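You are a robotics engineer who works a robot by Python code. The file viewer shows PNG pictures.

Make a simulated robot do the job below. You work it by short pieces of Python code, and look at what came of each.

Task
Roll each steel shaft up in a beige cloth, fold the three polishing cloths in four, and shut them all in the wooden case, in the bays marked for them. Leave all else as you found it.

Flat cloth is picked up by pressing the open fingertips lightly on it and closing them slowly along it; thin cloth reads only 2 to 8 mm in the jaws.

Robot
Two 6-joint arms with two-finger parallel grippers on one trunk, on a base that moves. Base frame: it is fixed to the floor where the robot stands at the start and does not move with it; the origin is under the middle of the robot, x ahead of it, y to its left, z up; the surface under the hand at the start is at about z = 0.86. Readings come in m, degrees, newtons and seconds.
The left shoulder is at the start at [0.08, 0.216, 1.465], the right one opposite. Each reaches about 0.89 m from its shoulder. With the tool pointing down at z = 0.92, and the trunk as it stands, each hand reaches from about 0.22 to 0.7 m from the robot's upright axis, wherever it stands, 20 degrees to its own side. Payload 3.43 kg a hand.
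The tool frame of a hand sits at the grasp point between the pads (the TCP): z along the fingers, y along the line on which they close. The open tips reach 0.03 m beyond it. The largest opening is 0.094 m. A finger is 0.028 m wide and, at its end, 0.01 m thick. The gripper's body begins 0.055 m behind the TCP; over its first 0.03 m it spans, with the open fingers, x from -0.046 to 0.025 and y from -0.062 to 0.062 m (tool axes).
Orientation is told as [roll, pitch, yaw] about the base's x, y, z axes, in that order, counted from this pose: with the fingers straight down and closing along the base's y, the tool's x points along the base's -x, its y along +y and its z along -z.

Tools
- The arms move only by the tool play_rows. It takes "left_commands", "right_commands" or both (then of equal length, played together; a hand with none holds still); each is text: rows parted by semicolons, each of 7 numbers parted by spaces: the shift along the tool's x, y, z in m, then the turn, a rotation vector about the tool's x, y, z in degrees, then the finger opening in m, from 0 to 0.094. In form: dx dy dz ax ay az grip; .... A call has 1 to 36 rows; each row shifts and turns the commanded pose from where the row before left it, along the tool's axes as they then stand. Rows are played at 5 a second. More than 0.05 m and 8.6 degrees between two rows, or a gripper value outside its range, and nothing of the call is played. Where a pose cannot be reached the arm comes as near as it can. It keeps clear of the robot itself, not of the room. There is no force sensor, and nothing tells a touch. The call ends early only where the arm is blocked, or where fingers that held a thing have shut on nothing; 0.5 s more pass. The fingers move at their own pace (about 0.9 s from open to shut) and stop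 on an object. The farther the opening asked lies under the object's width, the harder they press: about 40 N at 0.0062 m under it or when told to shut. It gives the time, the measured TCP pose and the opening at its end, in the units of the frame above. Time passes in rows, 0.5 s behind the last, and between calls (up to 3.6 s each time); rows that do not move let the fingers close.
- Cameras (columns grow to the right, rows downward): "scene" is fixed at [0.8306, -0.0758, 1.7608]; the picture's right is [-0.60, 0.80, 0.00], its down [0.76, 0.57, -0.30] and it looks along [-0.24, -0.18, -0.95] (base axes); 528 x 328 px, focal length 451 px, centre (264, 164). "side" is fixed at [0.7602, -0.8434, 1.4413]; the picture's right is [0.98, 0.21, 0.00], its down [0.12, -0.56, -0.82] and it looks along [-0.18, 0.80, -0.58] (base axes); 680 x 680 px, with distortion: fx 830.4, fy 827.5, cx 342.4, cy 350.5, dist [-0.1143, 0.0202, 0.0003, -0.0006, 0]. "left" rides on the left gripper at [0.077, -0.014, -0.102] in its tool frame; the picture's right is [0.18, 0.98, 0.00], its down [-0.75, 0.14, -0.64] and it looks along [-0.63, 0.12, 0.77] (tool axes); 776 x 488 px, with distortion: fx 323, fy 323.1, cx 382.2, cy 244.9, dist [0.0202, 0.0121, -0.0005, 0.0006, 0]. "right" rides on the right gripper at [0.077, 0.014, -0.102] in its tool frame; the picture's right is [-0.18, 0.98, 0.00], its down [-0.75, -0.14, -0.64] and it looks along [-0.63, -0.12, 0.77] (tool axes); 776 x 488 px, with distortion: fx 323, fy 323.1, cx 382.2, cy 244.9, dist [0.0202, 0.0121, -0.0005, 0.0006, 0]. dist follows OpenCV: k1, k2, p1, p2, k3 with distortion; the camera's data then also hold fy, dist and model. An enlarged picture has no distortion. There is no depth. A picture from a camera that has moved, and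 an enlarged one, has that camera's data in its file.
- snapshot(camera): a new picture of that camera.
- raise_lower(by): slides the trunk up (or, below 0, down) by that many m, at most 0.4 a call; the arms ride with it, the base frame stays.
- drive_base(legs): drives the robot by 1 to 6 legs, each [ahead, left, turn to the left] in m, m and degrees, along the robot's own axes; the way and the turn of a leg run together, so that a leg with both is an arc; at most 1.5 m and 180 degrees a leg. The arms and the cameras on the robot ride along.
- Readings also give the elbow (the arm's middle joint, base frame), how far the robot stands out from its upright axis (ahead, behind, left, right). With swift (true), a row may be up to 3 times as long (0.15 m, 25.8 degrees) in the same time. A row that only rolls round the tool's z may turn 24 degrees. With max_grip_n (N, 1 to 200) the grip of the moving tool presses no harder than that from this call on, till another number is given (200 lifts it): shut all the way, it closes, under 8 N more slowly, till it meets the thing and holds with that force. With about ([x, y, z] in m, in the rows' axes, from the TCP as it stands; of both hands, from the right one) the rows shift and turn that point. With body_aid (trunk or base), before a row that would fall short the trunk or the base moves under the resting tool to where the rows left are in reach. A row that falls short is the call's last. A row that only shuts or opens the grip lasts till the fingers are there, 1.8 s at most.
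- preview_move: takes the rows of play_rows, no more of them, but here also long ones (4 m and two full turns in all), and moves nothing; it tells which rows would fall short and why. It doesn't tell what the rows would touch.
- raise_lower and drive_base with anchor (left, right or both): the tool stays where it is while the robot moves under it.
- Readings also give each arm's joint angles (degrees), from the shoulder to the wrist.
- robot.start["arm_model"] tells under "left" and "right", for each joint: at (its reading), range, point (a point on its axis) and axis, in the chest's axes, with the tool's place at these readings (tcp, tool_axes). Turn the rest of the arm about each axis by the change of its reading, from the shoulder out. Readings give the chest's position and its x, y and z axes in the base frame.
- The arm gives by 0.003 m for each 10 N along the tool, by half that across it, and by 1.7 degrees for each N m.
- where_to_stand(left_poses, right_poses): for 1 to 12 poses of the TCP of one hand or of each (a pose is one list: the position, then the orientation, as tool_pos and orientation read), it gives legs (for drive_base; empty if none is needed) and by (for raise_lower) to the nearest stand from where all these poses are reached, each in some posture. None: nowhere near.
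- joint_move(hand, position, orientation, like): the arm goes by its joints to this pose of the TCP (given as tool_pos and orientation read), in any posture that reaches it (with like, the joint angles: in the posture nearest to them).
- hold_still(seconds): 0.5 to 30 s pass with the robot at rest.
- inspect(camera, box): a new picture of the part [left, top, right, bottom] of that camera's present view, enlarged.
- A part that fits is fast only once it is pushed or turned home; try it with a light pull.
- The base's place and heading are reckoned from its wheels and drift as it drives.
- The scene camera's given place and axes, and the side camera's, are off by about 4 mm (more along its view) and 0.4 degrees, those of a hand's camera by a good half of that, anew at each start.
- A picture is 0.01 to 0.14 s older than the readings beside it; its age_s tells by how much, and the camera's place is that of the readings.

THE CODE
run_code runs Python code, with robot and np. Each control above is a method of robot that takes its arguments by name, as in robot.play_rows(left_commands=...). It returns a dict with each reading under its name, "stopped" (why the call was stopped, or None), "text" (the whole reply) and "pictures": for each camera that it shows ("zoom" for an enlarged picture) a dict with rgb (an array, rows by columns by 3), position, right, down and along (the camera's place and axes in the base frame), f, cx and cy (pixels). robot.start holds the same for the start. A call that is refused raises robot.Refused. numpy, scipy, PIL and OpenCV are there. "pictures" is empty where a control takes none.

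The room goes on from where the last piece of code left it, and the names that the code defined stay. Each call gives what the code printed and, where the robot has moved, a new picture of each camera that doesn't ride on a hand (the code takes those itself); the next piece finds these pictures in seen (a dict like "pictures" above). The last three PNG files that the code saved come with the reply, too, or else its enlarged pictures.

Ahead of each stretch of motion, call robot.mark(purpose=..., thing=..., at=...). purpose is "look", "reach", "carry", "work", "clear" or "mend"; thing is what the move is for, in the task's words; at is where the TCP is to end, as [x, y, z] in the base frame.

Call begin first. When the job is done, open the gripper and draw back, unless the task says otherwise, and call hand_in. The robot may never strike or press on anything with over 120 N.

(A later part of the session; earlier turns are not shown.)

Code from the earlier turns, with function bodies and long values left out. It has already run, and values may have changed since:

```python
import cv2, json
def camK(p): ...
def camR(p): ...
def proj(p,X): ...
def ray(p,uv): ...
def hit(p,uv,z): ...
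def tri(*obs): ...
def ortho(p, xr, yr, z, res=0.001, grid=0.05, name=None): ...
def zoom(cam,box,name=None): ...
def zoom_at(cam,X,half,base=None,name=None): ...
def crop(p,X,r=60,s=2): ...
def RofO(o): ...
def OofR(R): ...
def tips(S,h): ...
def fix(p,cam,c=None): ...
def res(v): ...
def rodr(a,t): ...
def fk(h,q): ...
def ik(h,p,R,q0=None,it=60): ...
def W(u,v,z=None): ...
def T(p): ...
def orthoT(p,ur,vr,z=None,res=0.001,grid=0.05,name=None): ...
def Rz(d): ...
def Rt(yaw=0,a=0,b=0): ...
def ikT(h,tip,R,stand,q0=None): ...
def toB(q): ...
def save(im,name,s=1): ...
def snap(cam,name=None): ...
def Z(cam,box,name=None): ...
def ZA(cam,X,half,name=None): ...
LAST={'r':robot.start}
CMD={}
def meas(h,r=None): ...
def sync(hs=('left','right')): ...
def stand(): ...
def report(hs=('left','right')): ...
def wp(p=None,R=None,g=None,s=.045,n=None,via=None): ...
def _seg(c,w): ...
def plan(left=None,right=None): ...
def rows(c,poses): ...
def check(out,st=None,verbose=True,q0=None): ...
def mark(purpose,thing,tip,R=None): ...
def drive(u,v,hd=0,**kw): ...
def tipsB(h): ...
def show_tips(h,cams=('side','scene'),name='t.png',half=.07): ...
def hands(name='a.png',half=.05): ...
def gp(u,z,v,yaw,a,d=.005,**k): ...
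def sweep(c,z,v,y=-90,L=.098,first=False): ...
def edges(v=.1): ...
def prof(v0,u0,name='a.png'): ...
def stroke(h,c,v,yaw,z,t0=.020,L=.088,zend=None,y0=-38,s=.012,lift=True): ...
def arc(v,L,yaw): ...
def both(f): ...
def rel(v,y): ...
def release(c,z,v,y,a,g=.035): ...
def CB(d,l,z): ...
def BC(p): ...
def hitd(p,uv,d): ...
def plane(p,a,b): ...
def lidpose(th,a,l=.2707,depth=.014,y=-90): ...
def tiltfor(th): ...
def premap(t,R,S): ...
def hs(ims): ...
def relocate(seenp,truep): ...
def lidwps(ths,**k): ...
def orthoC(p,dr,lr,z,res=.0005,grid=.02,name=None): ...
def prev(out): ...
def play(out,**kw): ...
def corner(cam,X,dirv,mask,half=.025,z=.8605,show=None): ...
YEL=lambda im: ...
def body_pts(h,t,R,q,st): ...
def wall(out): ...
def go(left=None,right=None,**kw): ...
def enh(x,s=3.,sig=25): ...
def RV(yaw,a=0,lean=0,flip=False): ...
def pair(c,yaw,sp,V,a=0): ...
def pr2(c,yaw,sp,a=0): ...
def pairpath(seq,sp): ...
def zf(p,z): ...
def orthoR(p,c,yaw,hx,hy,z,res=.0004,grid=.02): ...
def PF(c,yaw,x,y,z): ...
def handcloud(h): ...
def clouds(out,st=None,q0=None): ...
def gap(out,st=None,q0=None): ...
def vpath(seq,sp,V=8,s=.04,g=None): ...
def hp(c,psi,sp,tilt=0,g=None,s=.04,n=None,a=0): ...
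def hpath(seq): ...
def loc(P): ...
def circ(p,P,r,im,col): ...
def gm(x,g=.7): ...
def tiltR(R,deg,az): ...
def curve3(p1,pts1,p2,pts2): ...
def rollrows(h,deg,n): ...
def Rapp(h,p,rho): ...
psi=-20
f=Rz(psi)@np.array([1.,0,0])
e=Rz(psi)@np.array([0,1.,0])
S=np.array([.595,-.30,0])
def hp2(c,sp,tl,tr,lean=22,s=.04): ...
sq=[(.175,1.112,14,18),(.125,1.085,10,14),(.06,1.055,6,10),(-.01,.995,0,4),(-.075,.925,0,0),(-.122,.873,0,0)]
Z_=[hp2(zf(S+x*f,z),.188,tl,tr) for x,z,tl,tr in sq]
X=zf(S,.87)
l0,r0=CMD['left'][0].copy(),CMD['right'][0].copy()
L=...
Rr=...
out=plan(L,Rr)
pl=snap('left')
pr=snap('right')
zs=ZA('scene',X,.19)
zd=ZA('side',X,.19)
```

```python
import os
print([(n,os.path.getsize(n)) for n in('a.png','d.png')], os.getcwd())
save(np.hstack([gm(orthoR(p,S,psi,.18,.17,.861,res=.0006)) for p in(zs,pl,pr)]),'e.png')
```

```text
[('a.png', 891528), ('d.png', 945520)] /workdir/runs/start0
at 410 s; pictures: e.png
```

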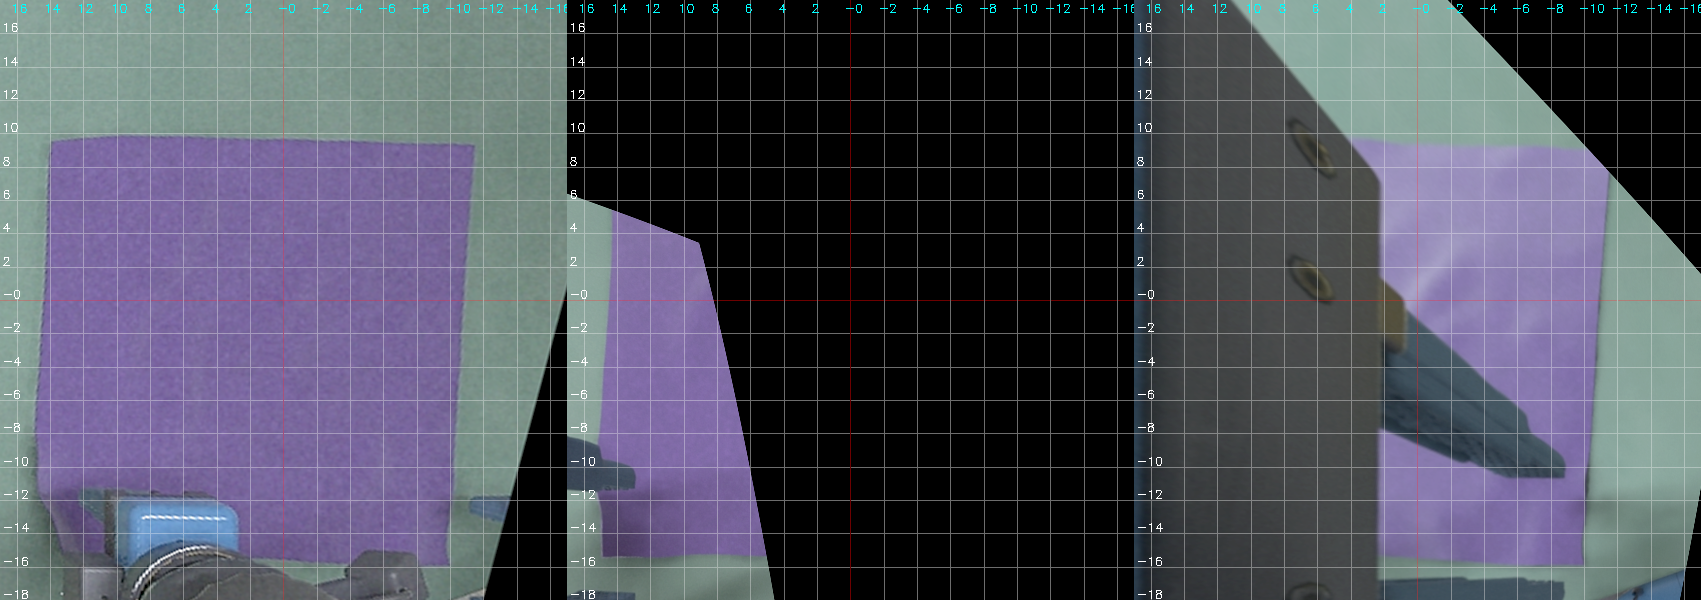

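```python
ps6=psi-1.8; R6=Rz(ps6)@Rt(90)
tL=PF(S,psi,-.0275,.128,.859); tR=PF(S,psi,-.0345,-.089,.859)
sync()
L=[wp(tL+[0,0,.012],R6,.046,via=[zf(tL-.02*f,.905)]),wp(tL,n=2),wp(g=0.,n=8),wp(n=2)]
Rr=[wp(tR+[0,0,.012],R6,.046,via=[zf(tR-.02*f,.905)]),wp(tR,n=2),wp(g=0.,n=8),wp(n=2)]
out=plan(L,Rr); g_=gap(out); print(g_.min()); assert check(out) and g_.min()>.02
mark('reach','purple polishing cloth',tL,R6)
go(L,Rr)
pl=snap('left'); pr=snap('right'); hands('c.png',.04)
zs=ZA('scene',X,.19); zd=ZA('side',X,.19)
c6=(tL+tR)/2
save(np.hstack([gm(orthoR(p,c6,ps6,.14,.15,.861,res=.0006)) for p in(zs,zd,pr)]),'e.png')
```

```text
0.054
left 15 rows; short: [] max joint step 10 elbow min 84.0 wrist -98.0 -87.0
right 15 rows; short: [] max joint step 8 elbow min 89.0 wrist -96.0 -88.0
left tip [ 0.6132 -0.1709  0.8617] err mm [ 0.2 -0.5  2.7] deg 0.2 open 0.0022 q [ -8   4   0  84   0 -88  77]
right tip [ 0.5328 -0.371   0.8613] err mm [0.7 0.8 2.3] deg 0.2 open 0.0022 q [-31  -1   0  90   0 -88 -38]
at 418 s; pictures: scene, side, c.png, e.png
```

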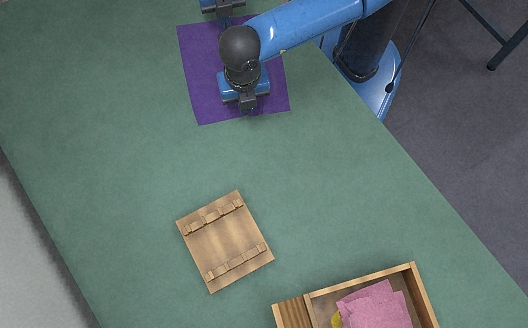

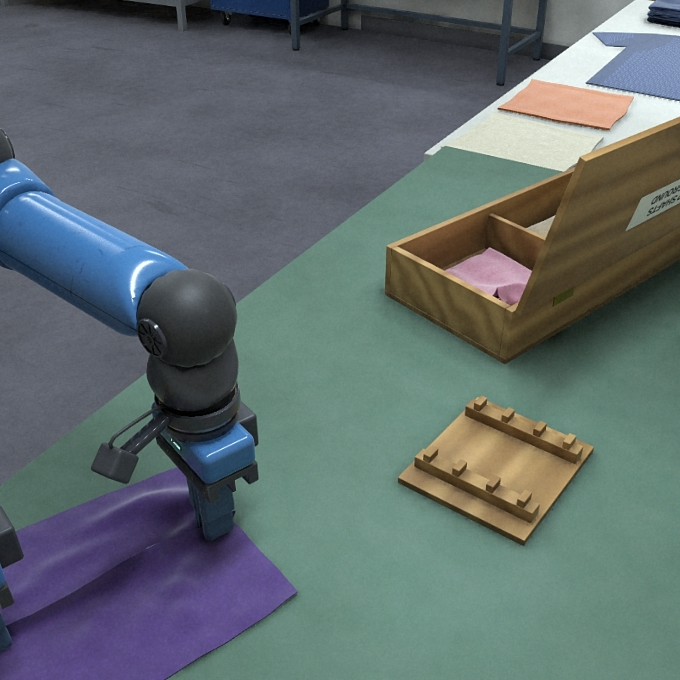

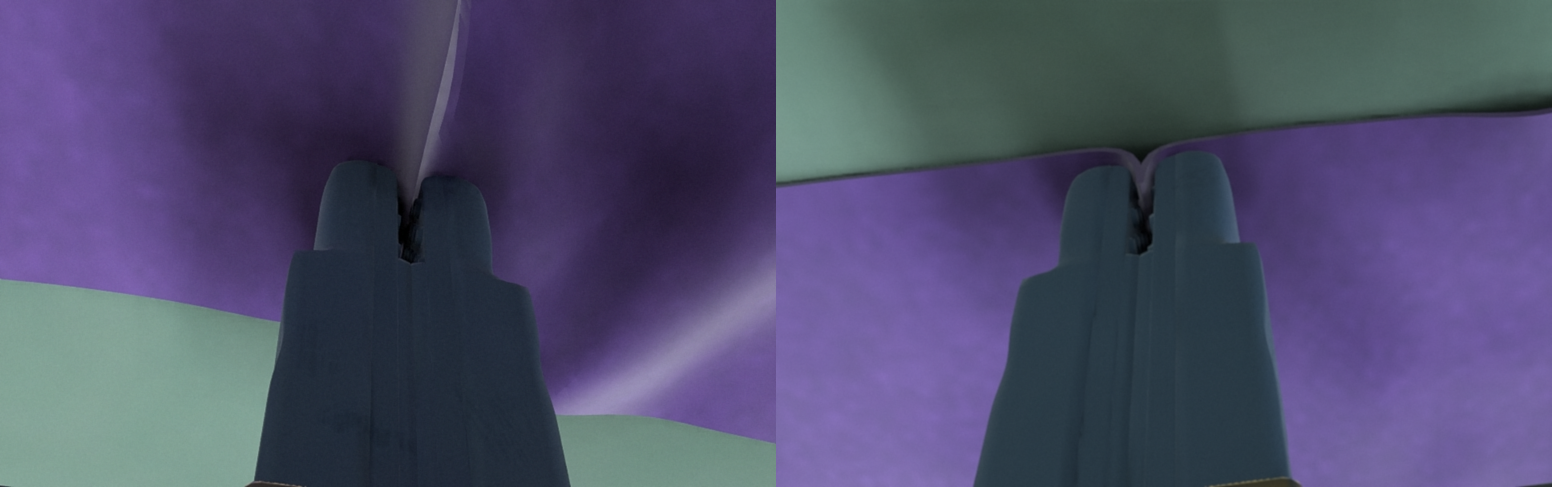

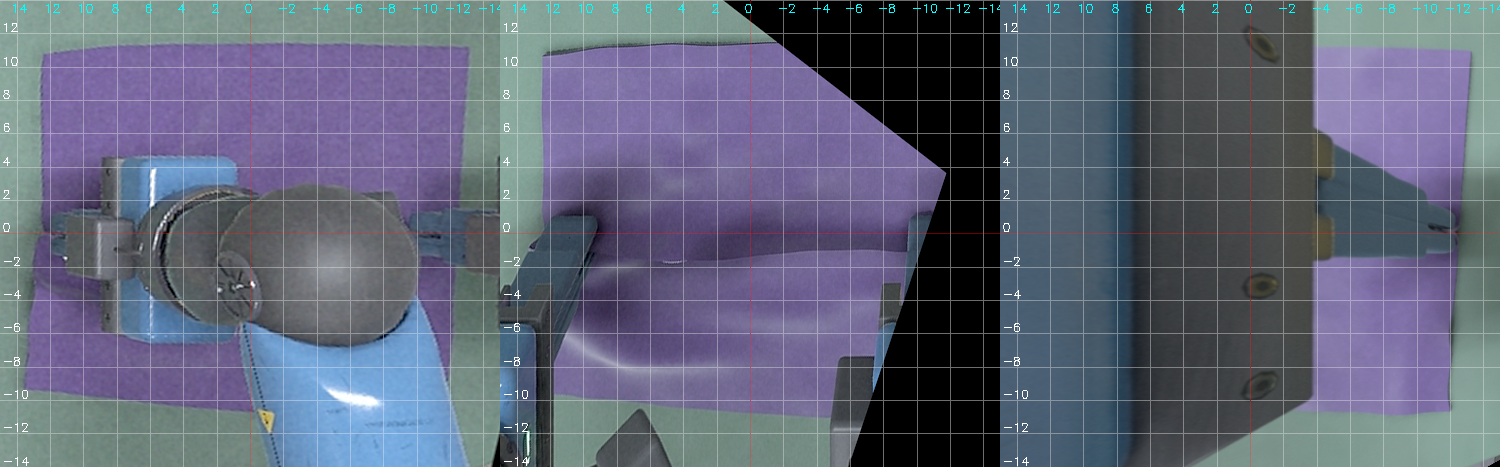

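```python
import inspect as _i
print(tL,tR,c6,ps6)
print(stand())
```

```text
[ 0.6129 -0.1703  0.859 ] [ 0.5321 -0.3718  0.859 ] [ 0.5725 -0.2711  0.859 ] -21.8
(np.float64(0.1566324974763024), np.float64(-0.3291089773134885), np.float64(-0.8073705607677119), np.float64(1.5044999999999995))
at 418 s; pictures: none, as the robot has not moved
```

```python
sc=snap('scene'); sd=snap('side')
save(sc['rgb'],'sc.png',2); save(sd['rgb'],'sd.png',1.3)
for h in ('left','right'): print(h,CMD[h][0].round(4),CMD[h][2],meas(h)[0].round(4),meas(h)[2])
def bp(c,psi,sp,tilt=0,g=None,s=.04,n=None):
    c=np.array(c,float); e=Rz(psi)@np.array([0,1.,0]); R=tiltR(Rz(psi)@Rt(90),tilt,psi if True else 0)
    return wp(c+e*sp/2,R,g,s=s,n=n),wp(c-e*sp/2,R,g,s=s,n=n)
print(np.round(Rz(ps6)@Rt(90),3),np.round(CMD['left'][1],3))
print(np.round(tiltR(Rt(90),5,0)[:,2],3))
```

```text
left [ 0.6129 -0.1703  0.859 ] 0.0 [ 0.6132 -0.1709  0.8617] 0.0022
right [ 0.5321 -0.3718  0.859 ] 0.0 [ 0.5328 -0.371   0.8613] 0.0022
[[-0.371 -0.928  0.   ]
 [-0.928  0.371  0.   ]
 [ 0.     0.    -1.   ]] [[-0.371 -0.928 -0.   ]
 [-0.928  0.371 -0.   ]
 [ 0.    -0.    -1.   ]]
[ 0.087  0.    -0.996]
at 418 s; pictures: sc.png, sd.png
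```

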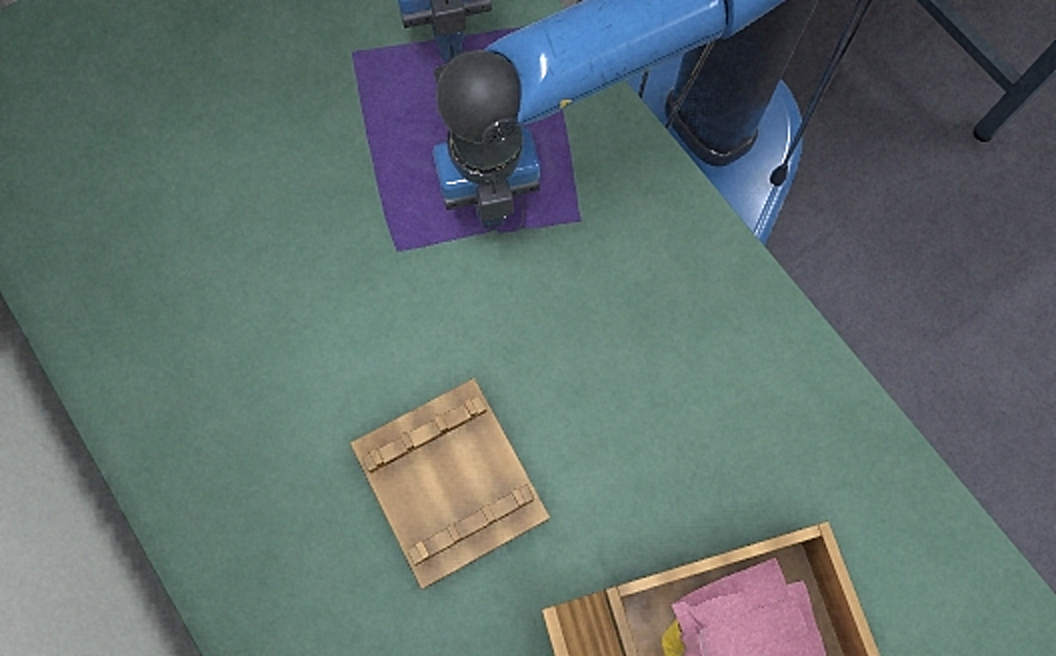

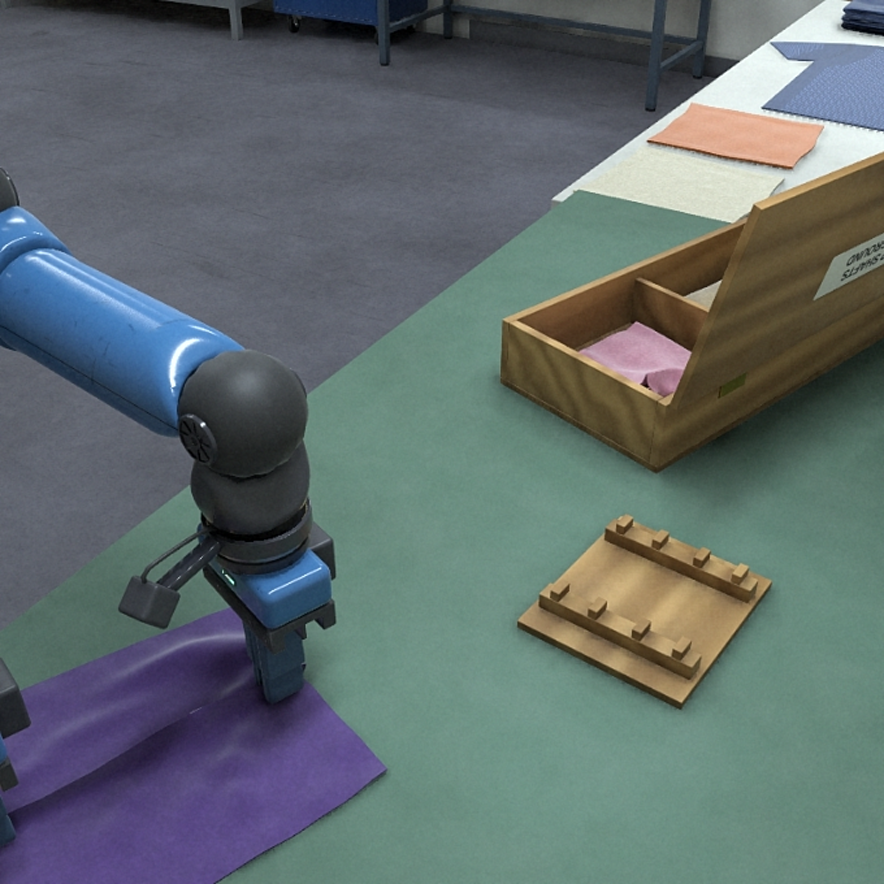

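```python
F=np.array([.595,-.232,0]); ps7=-60.
def bpath(seq):
    z=[bp(*q) for q in seq]; return [a for a,b in z],[b for a,b in z]
hang=PF(F,ps7,.135,0,.992)
seq=[(zf(c6,.885),ps6,.216,0,None,.02),
     (zf(c6+[.008,-.004,0],.94),ps6-3,.215,1,None,.03),
     (zf(c6+[.03,-.022,0],.985),ps6-13,.215,3,None,.03),
     (zf(.35*c6+.65*hang,.997),ps6-27,.215,4,None,.025),
     (hang,ps7,.215,5,None,.02)]
L_,R_=bpath(seq); out=plan(L_,R_); check(out); print(gap(out)); print(prev(out)[-600:]); print(hang)
```

```text
left 14 rows; short: [] max joint step 4 elbow min 70.0 wrist -105.0 -90.0
right 14 rows; short: [] max joint step 5 elbow min 92.0 wrist -112.0 -90.0
[0.054 0.053 0.053 0.052 0.052 0.052 0.052 0.051 0.051 0.052 0.051 0.051
 0.051 0.052]
every row is in reach
[ 0.6625 -0.3489  0.992 ]
at 418 s; pictures: scene, side
```

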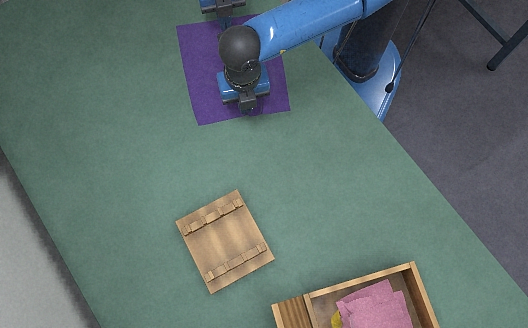

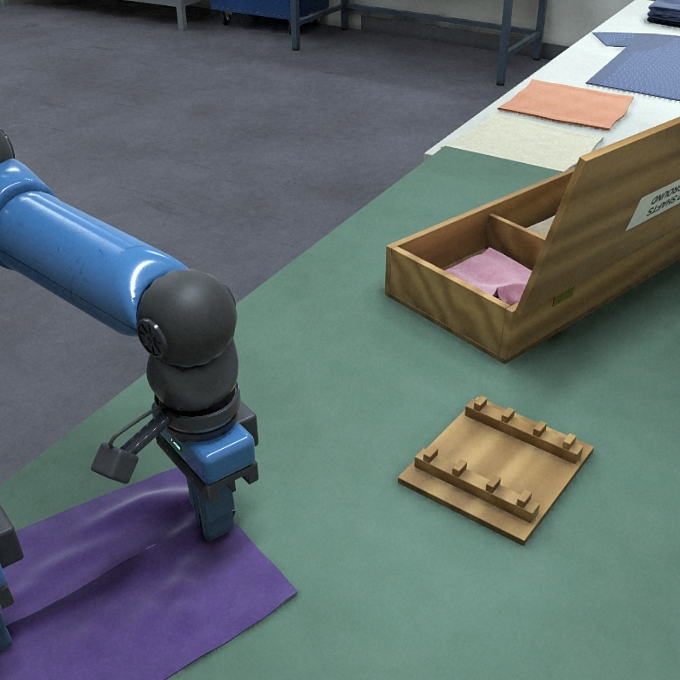

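```python
mark('work','purple polishing cloth (first fold)',hang)
go(L_,R_)
pl=snap('left'); pr=snap('right')
save(np.vstack([pl['rgb'],pr['rgb']]),'h.png',1.1)
```

```text
left tip [ 0.7554 -0.295   0.992 ] err mm [-0.2  0.2  0. ] deg 0.2 open 0.0022 q [-17  29   0  71   3 -96  48]
right tip [ 0.5703 -0.4026  0.9912] err mm [ 0.9  0.  -0.8] deg 0.4 open 0.0022 q [ -27    3    0  109   -5 -111   -6]
at 422 s; pictures: scene, side, h.png
```

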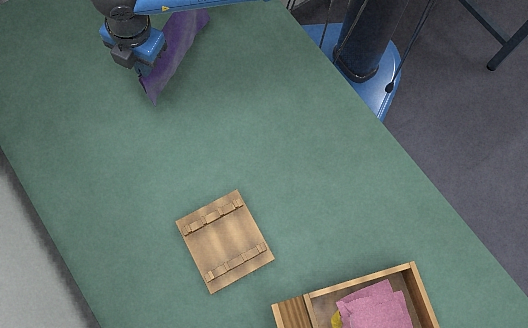

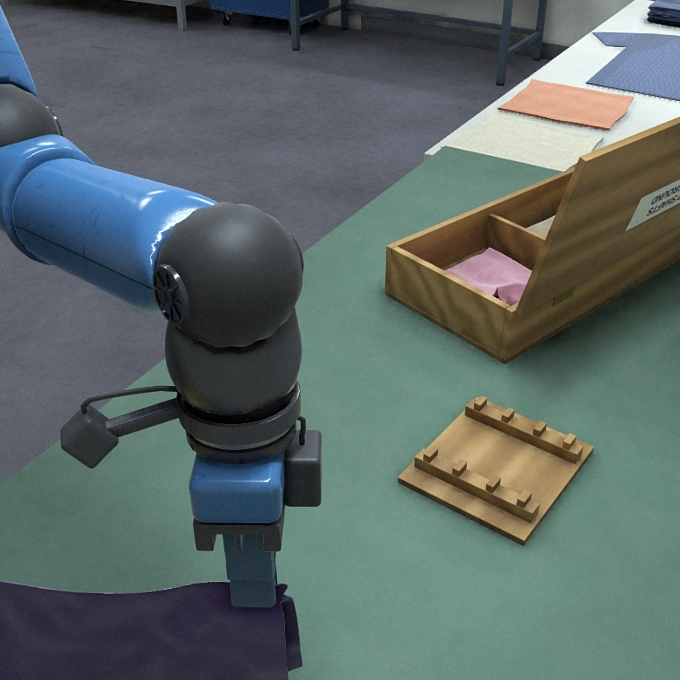

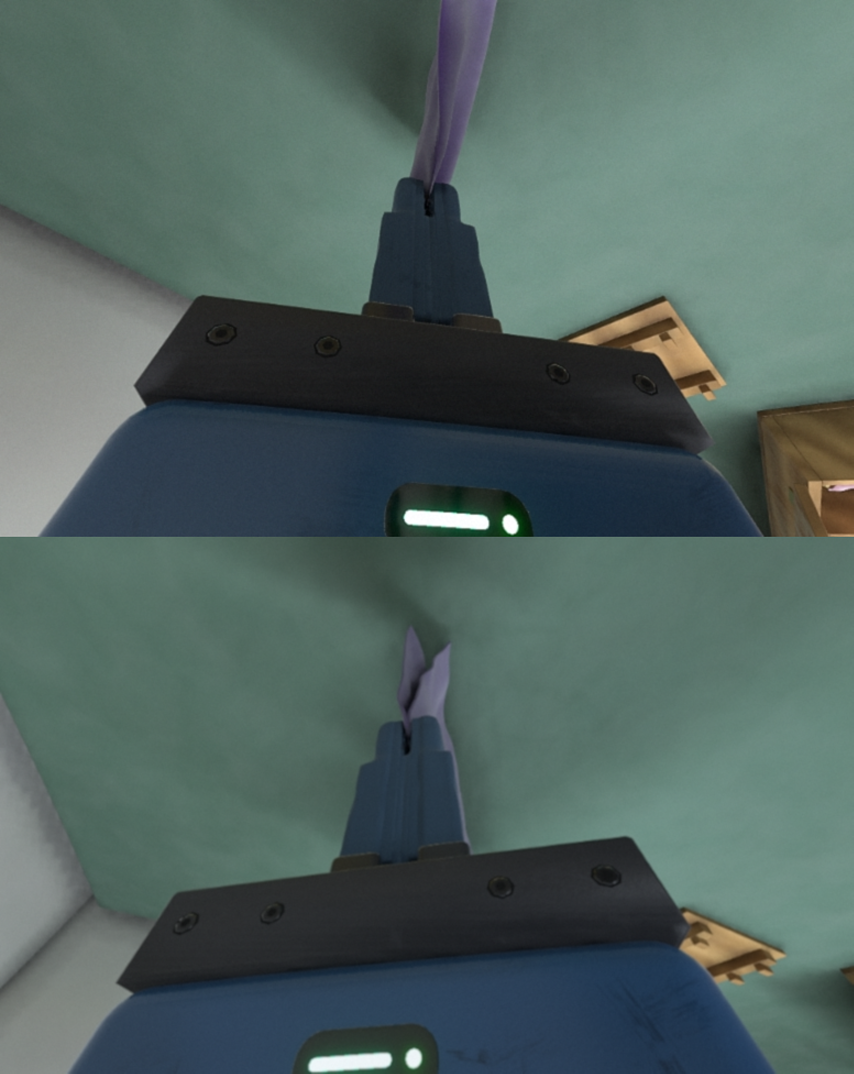

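```python
lay=[(.122,.973,4.5),(.092,.956,3.5),(.058,.932,2.5),(.028,.902,1),(.008,.878,0),(-.004,.867,0)]
seq=[(PF(F,ps7,x,0,z),ps7,.215,a,None,.016) for x,z,a in lay]
L_,R_=bpath(seq); out=plan(L_,R_); check(out); print(gap(out)); 
z=robot.inspect(camera='scene',box=[90,0,270,120]); save(z['pictures']['zoom']['rgb'],'z.png',1)
```

```text
left 15 rows; short: [] max joint step 2 elbow min 69.0 wrist -95.0 -85.0
right 15 rows; short: [] max joint step 3 elbow min 86.0 wrist -110.0 -89.0
[0.052 0.052 0.052 0.052 0.052 0.052 0.052 0.052 0.052 0.051 0.05  0.048
 0.047 0.045 0.044]
at 422 s; pictures: z.png
```

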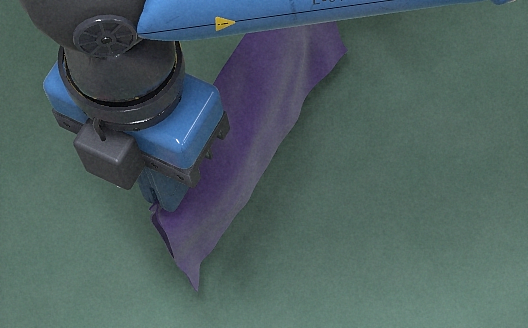

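```python
mark('work','purple polishing cloth (first fold)',PF(F,ps7,-.004,0,.867))
go(L_,R_)
pl=snap('left'); pr=snap('right')
save(np.vstack([pl['rgb'],pr['rgb']]),'h.png',1.1)
z=robot.inspect(camera='scene',box=[110,10,290,130]); save(z['pictures']['zoom']['rgb'],'z.png',1.5)
```

```text
left tip [ 0.6856 -0.1752  0.8668] err mm [-0.5 -0.4 -0.2] deg 0.4 open 0.0022 q [ -7  16   0  69   0 -85  38]
right tip [ 0.5001 -0.2821  0.8674] err mm [0.2 0.2 0.4] deg 0.4 open 0.0022 q [-46   3   0  86   0 -89  15]
at 425 s; pictures: scene, side, h.png, z.png
```

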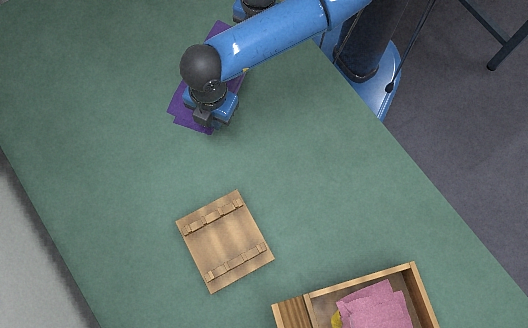

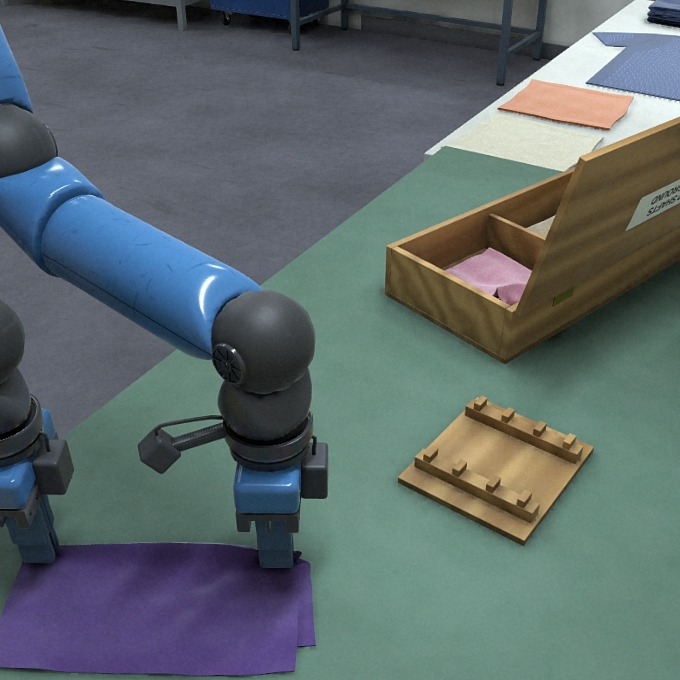

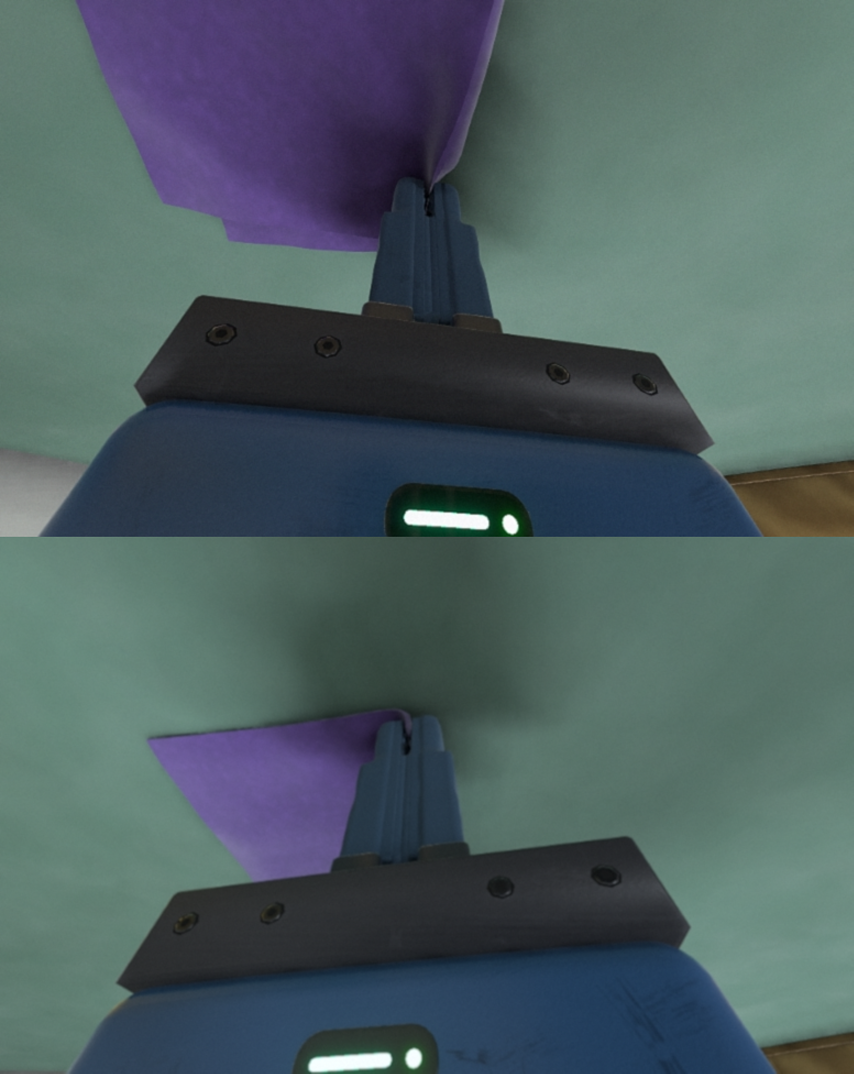

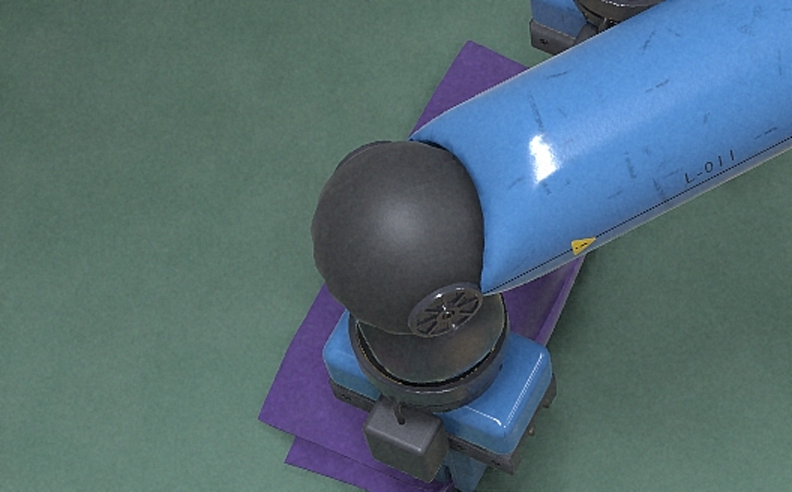

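```python
sd=snap('side'); cF=PF(F,ps7,.06,0,0)
a=orthoR(sd,cF,ps7,.09,.16,.862,res=.0004); b=orthoR(pl,cF,ps7,.09,.16,.862,res=.0004); c_=orthoR(pr,cF,ps7,.09,.16,.862,res=.0004)
save(np.vstack([gm(a),gm(b),gm(c_)]),'o.png',1)
```

```text
at 425 s; pictures: o.png
```

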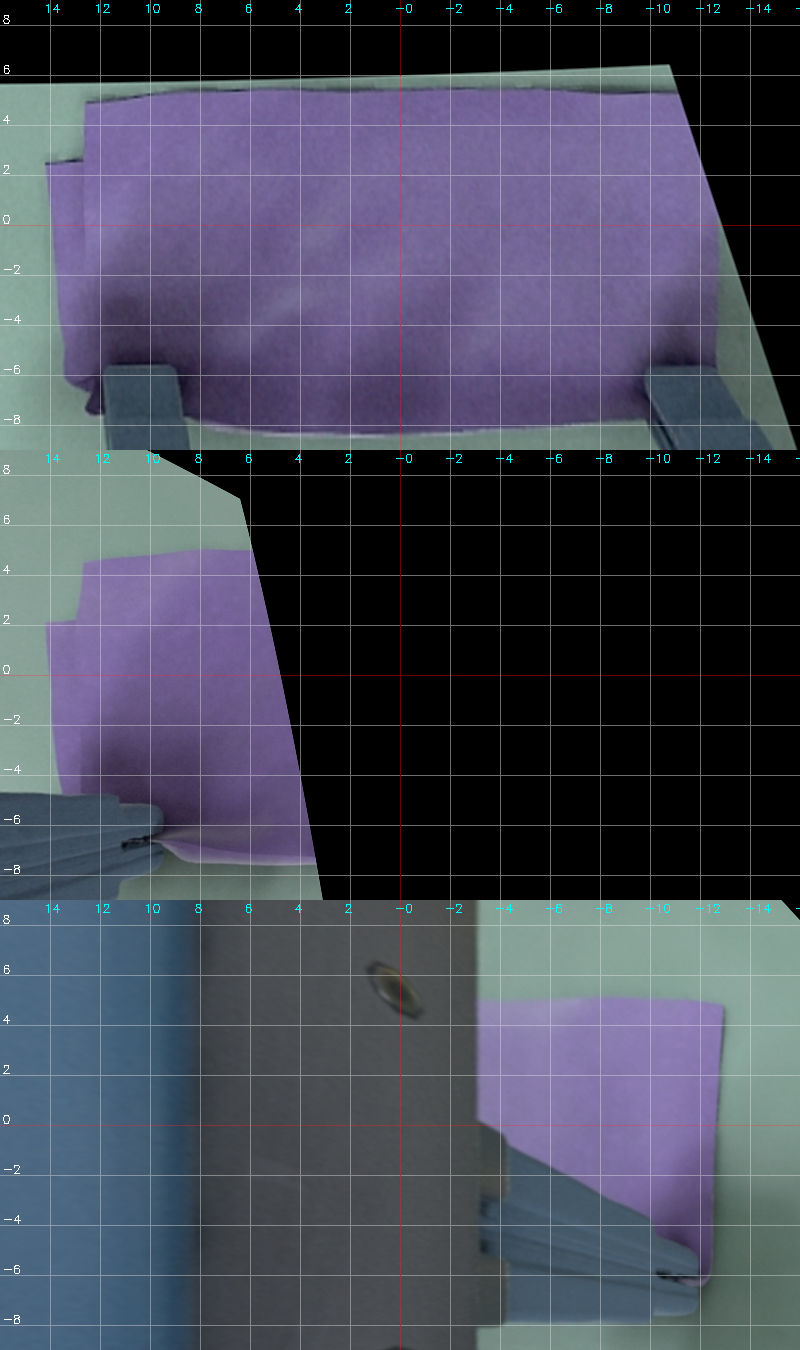

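```python
rel=[(PF(F,ps7,-.005,0,.866),ps7,.215,0,.01,.02,1),(PF(F,ps7,-.018,0,.868),ps7,.215,0,.04,.02,3),(PF(F,ps7,-.026,0,.874),ps7,.215,0,.04,.02,1),(PF(F,ps7,-.028,0,.90),ps7,.215,0,.045,.03,1)]
L_,R_=bpath(rel)
y7=ps7+90; sp7=.094
c7=PF(cF,ps7,-.011,.007,.905)
Lh,Rh=vpath([(c7,y7,0,.052)],sp7,V=6)
# intermediate poses
Lm=[wp(PF(cF,ps7,-.10,.075,.915),Rz(-15)@Rt(0,0,0),.052)]
Rm=[wp(PF(cF,ps7,-.01,-.105,.915),Rz(75)@Rt(0,0,0),.052)]
Lm2=[wp(PF(cF,ps7,-.095,.03,.915),RV(y7+10,0,-5),.052)]
Rm2=[wp(PF(cF,ps7,.05,-.05,.915),RV(y7-10,0,5,True),.052)]
out=plan(L_+Lm+Lm2+Lh,R_+Rm+Rm2+Rh); check(out); print(gap(out))
for h in out:
    q=np.array(LAST['r'][h+'_joint angles'],float)
    for t,R,g in out[h]: q,e=ikT(h,t,R,stand(),q)
    print(h,q.round())
```

```text
left 19 rows; short: [] max joint step 7 elbow min 69.0 wrist -97.0 -85.0
right 19 rows; short: [] max joint step 10 elbow min 70.0 wrist -98.0 -89.0
[0.044 0.043 0.041 0.04  0.037 0.035 0.043 0.046 0.053 0.065 0.081 0.081
 0.074 0.065 0.058 0.063 0.076 0.041 0.016]
left [-14.   1.   0.  95.   4. -92. -45.]
right [-27.  20.   0.  70.   6. -90. -94.]
at 425 s; pictures: none, as the robot has not moved
```

```python
mark('clear','purple polishing cloth',PF(F,ps7,-.028,0,.90))
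go(L_,R_)
mark('reach','purple polishing cloth (second fold)',c7)
go(Lm+Lm2+Lh,Rm+Rm2+Rh)
pl=snap('left'); pr=snap('right'); sd=snap('side'); sc=snap('scene')
a=orthoR(sd,cF,ps7,.10,.16,.862,res=.0005); b=orthoR(pl,cF,ps7,.10,.16,.862,res=.0005); c_=orthoR(pr,cF,ps7,.10,.16,.862,res=.0005)
d_=orthoR(sc,cF,ps7,.10,.16,.862,res=.0005)
save(np.vstack([np.hstack([gm(a),gm(d_)]),np.hstack([gm(b),gm(c_)])]),'o.png',1)
```

```text
left tip [ 0.6735 -0.1541  0.8992] err mm [-0.6 -0.1 -0.8] deg 0.4 open 0.0454 q [ -4  12   0  80   0 -92  35]
right tip [ 0.4887 -0.2613  0.8996] err mm [ 0.8  0.2 -0.4] deg 0.4 open 0.0447 q [-49   4   0  91   0 -94  18]
left tip [ 0.6007 -0.2304  0.9055] err mm [-1.4 -0.1  0.5] deg 0.2 open 0.0524 q [-14   1   0  95   4 -92 -45]
right tip [ 0.649  -0.3116  0.9051] err mm [-0.1  0.   0.1] deg 0.2 open 0.0517 q [-27  20   0  69   6 -90 -94]
at 430 s; pictures: scene, side, o.png
```

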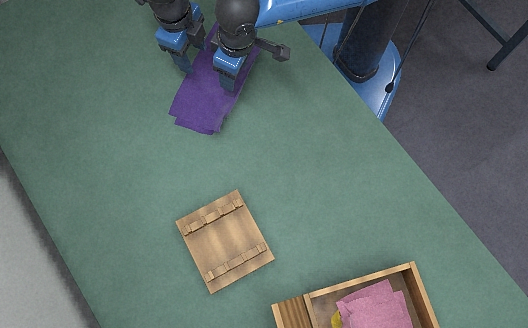

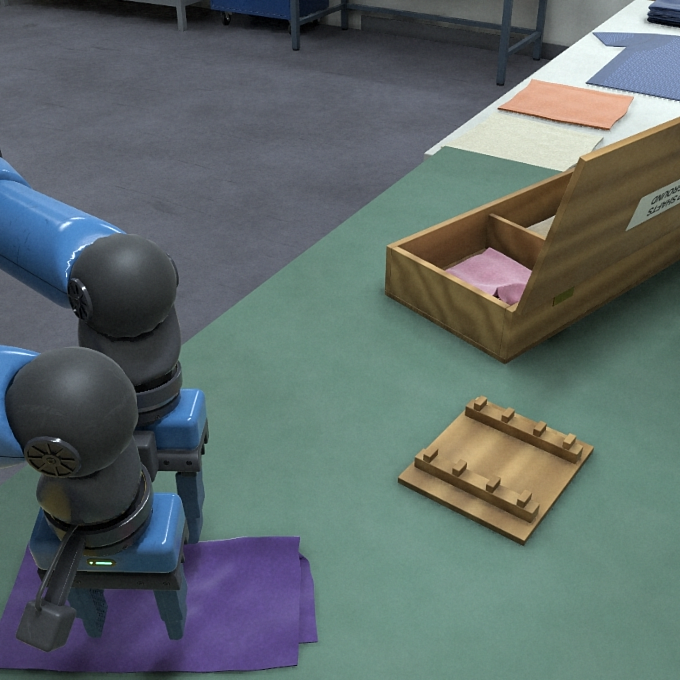

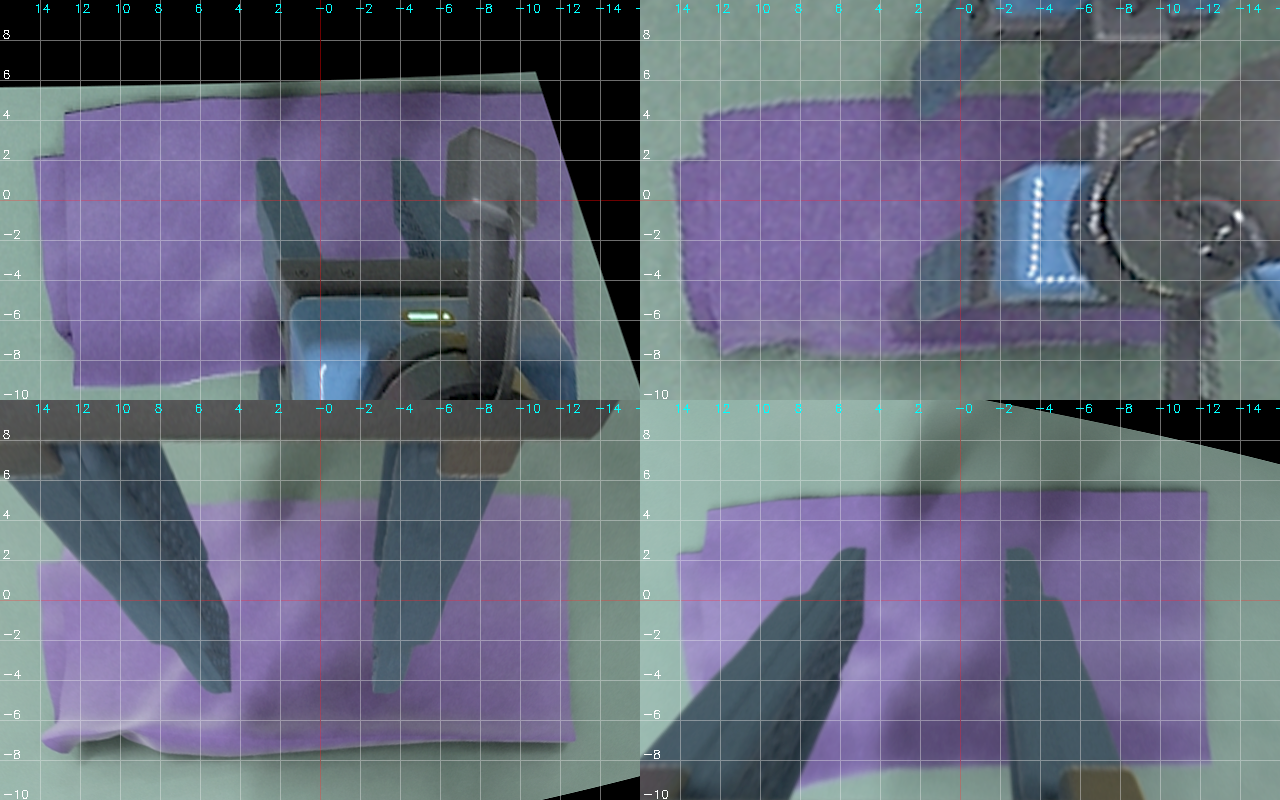

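```python
X=PF(cF,ps7,-.065,.10,.868)
ims=[]
for cam in('left','scene','side'):
    p=ZA(cam,X,.06); 
    im=p['rgb'] if isinstance(p,dict) else p
    ims.append(cv2.resize(gm(im),(520,int(520*im.shape[0]/im.shape[1]))))
H=max(i.shape[0] for i in ims); ims=[np.pad(i,((0,H-i.shape[0]),(0,0),(0,0))) for i in ims]
save(np.hstack(ims),'z.png',1)
```

```text
at 430 s; pictures: z.png
```

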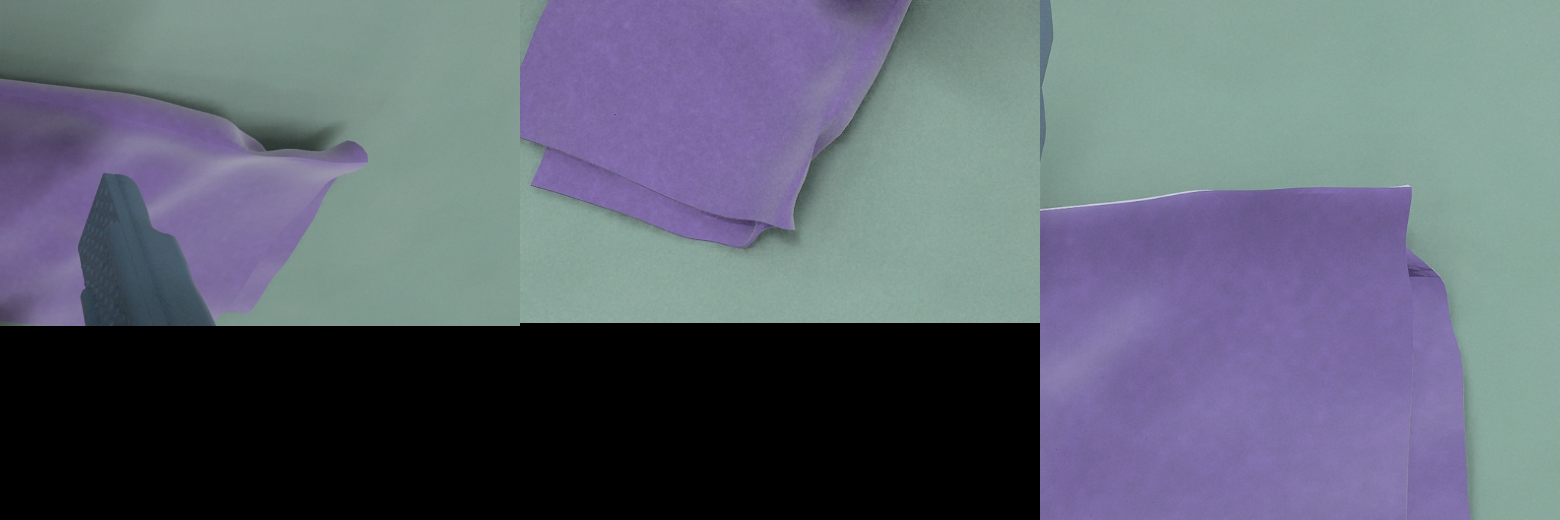

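```python
sync()
for h in CMD: CMD[h][2]=.052
y7=ps7+91.5; sp7=.093; c7=PF(cF,ps7,-.013,.005,0)
L_,R_=vpath([(zf(c7,.882),y7,0,.052),(zf(c7,.868),y7,0,.052,2),(zf(c7,.862),y7,0,.052,2)],sp7,V=6,s=.015)
L_[-1]['p'][2]=.8622; R_[-1]['p'][2]=.8616
out=plan(L_,R_); check(out); print(gap(out))
mark('reach','purple polishing cloth (second fold)',zf(c7,.862))
go(L_,R_)
hands('h.png',.07)
```

```text
left 6 rows; short: [] max joint step 2 elbow min 87.0 wrist -90.0 -84.0
right 6 rows; short: [] max joint step 3 elbow min 59.0 wrist -88.0 -81.0
[0.016 0.015 0.015 0.015 0.015 0.015]
left tip [ 0.6002 -0.2306  0.8635] err mm [ 1.6 -0.   1.3] deg 0.4 open 0.0522 q [-14   1   0  88   4 -84 -44]
right tip [ 0.6482 -0.3091  0.8628] err mm [1.  0.7 1.2] deg 0.2 open 0.0515 q [-28  22   0  59   6 -82 -96]
at 432 s; pictures: scene, side, h.png
```

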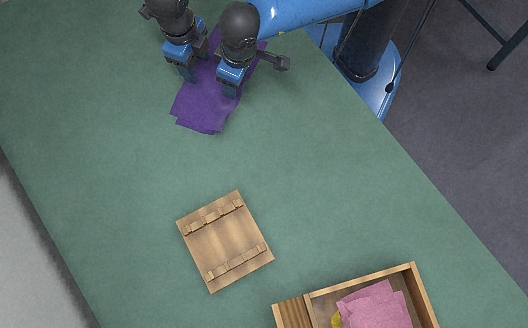

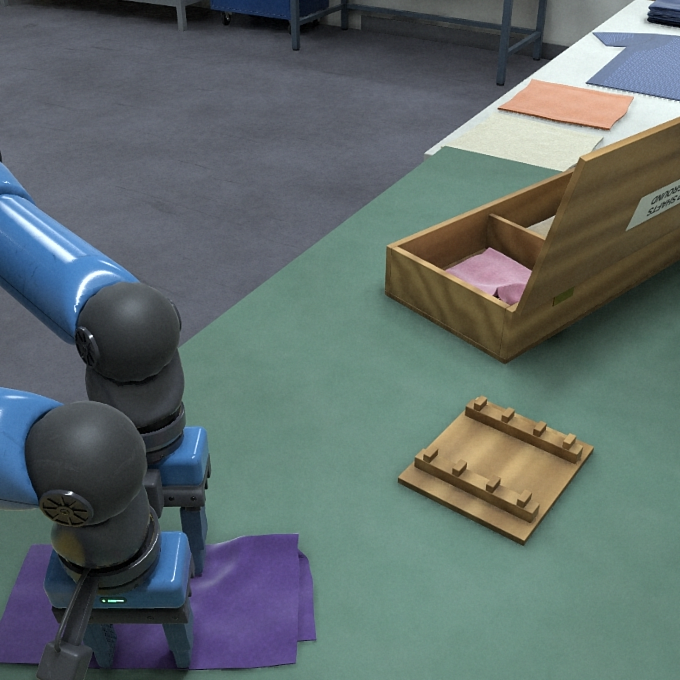

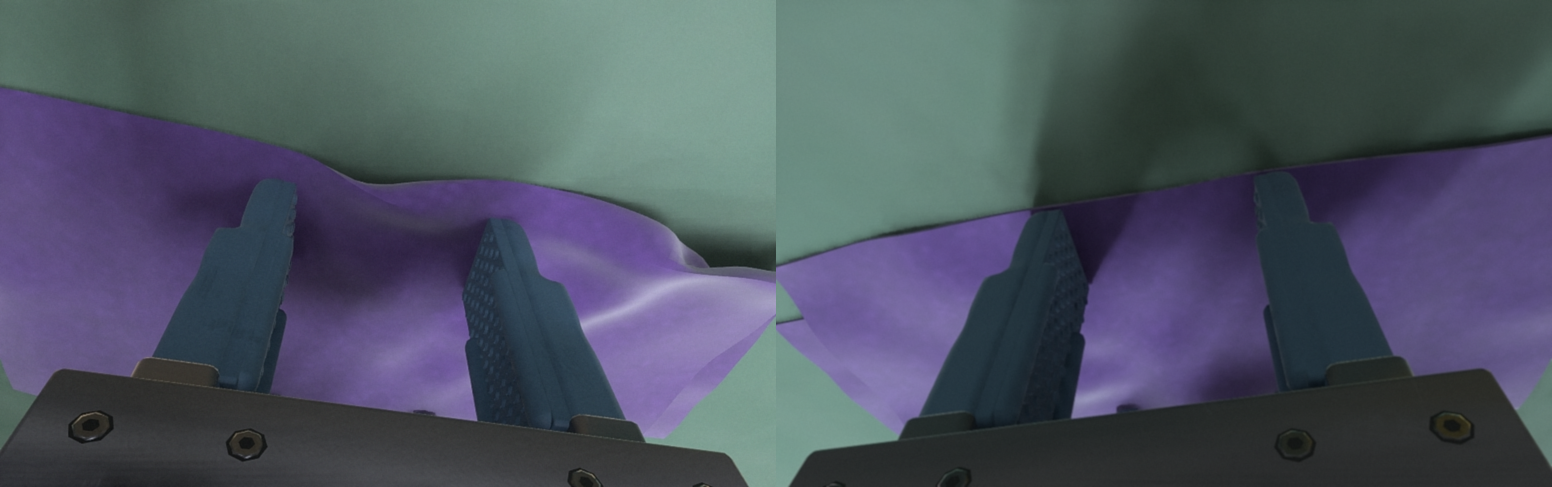

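```python
go([wp(g=0.,n=9),wp(n=2)],[wp(g=0.,n=9),wp(n=2)])
hands('h.png',.07)
pl=snap('left'); pr=snap('right'); sd=snap('side'); sc=snap('scene')
a=orthoR(sd,cF,ps7,.10,.16,.862,res=.0005); b=orthoR(pl,cF,ps7,.10,.16,.862,res=.0005); c_=orthoR(pr,cF,ps7,.10,.16,.862,res=.0005)
d_=orthoR(sc,cF,ps7,.10,.16,.862,res=.0005)
save(np.vstack([np.hstack([gm(a),gm(d_)]),np.hstack([gm(b),gm(c_)])]),'o.png',1)
```

```text
left tip [ 0.6002 -0.2307  0.8635] err mm [ 1.7 -0.1  1.3] deg 0.4 open 0.0031 q [-15   1   0  88   4 -84 -44]
right tip [ 0.6476 -0.3091  0.8628] err mm [0.5 0.7 1.2] deg 0.4 open 0.0102 q [-28  22   0  59   6 -82 -96]
at 439 s; pictures: scene, side, h.png, o.png
```

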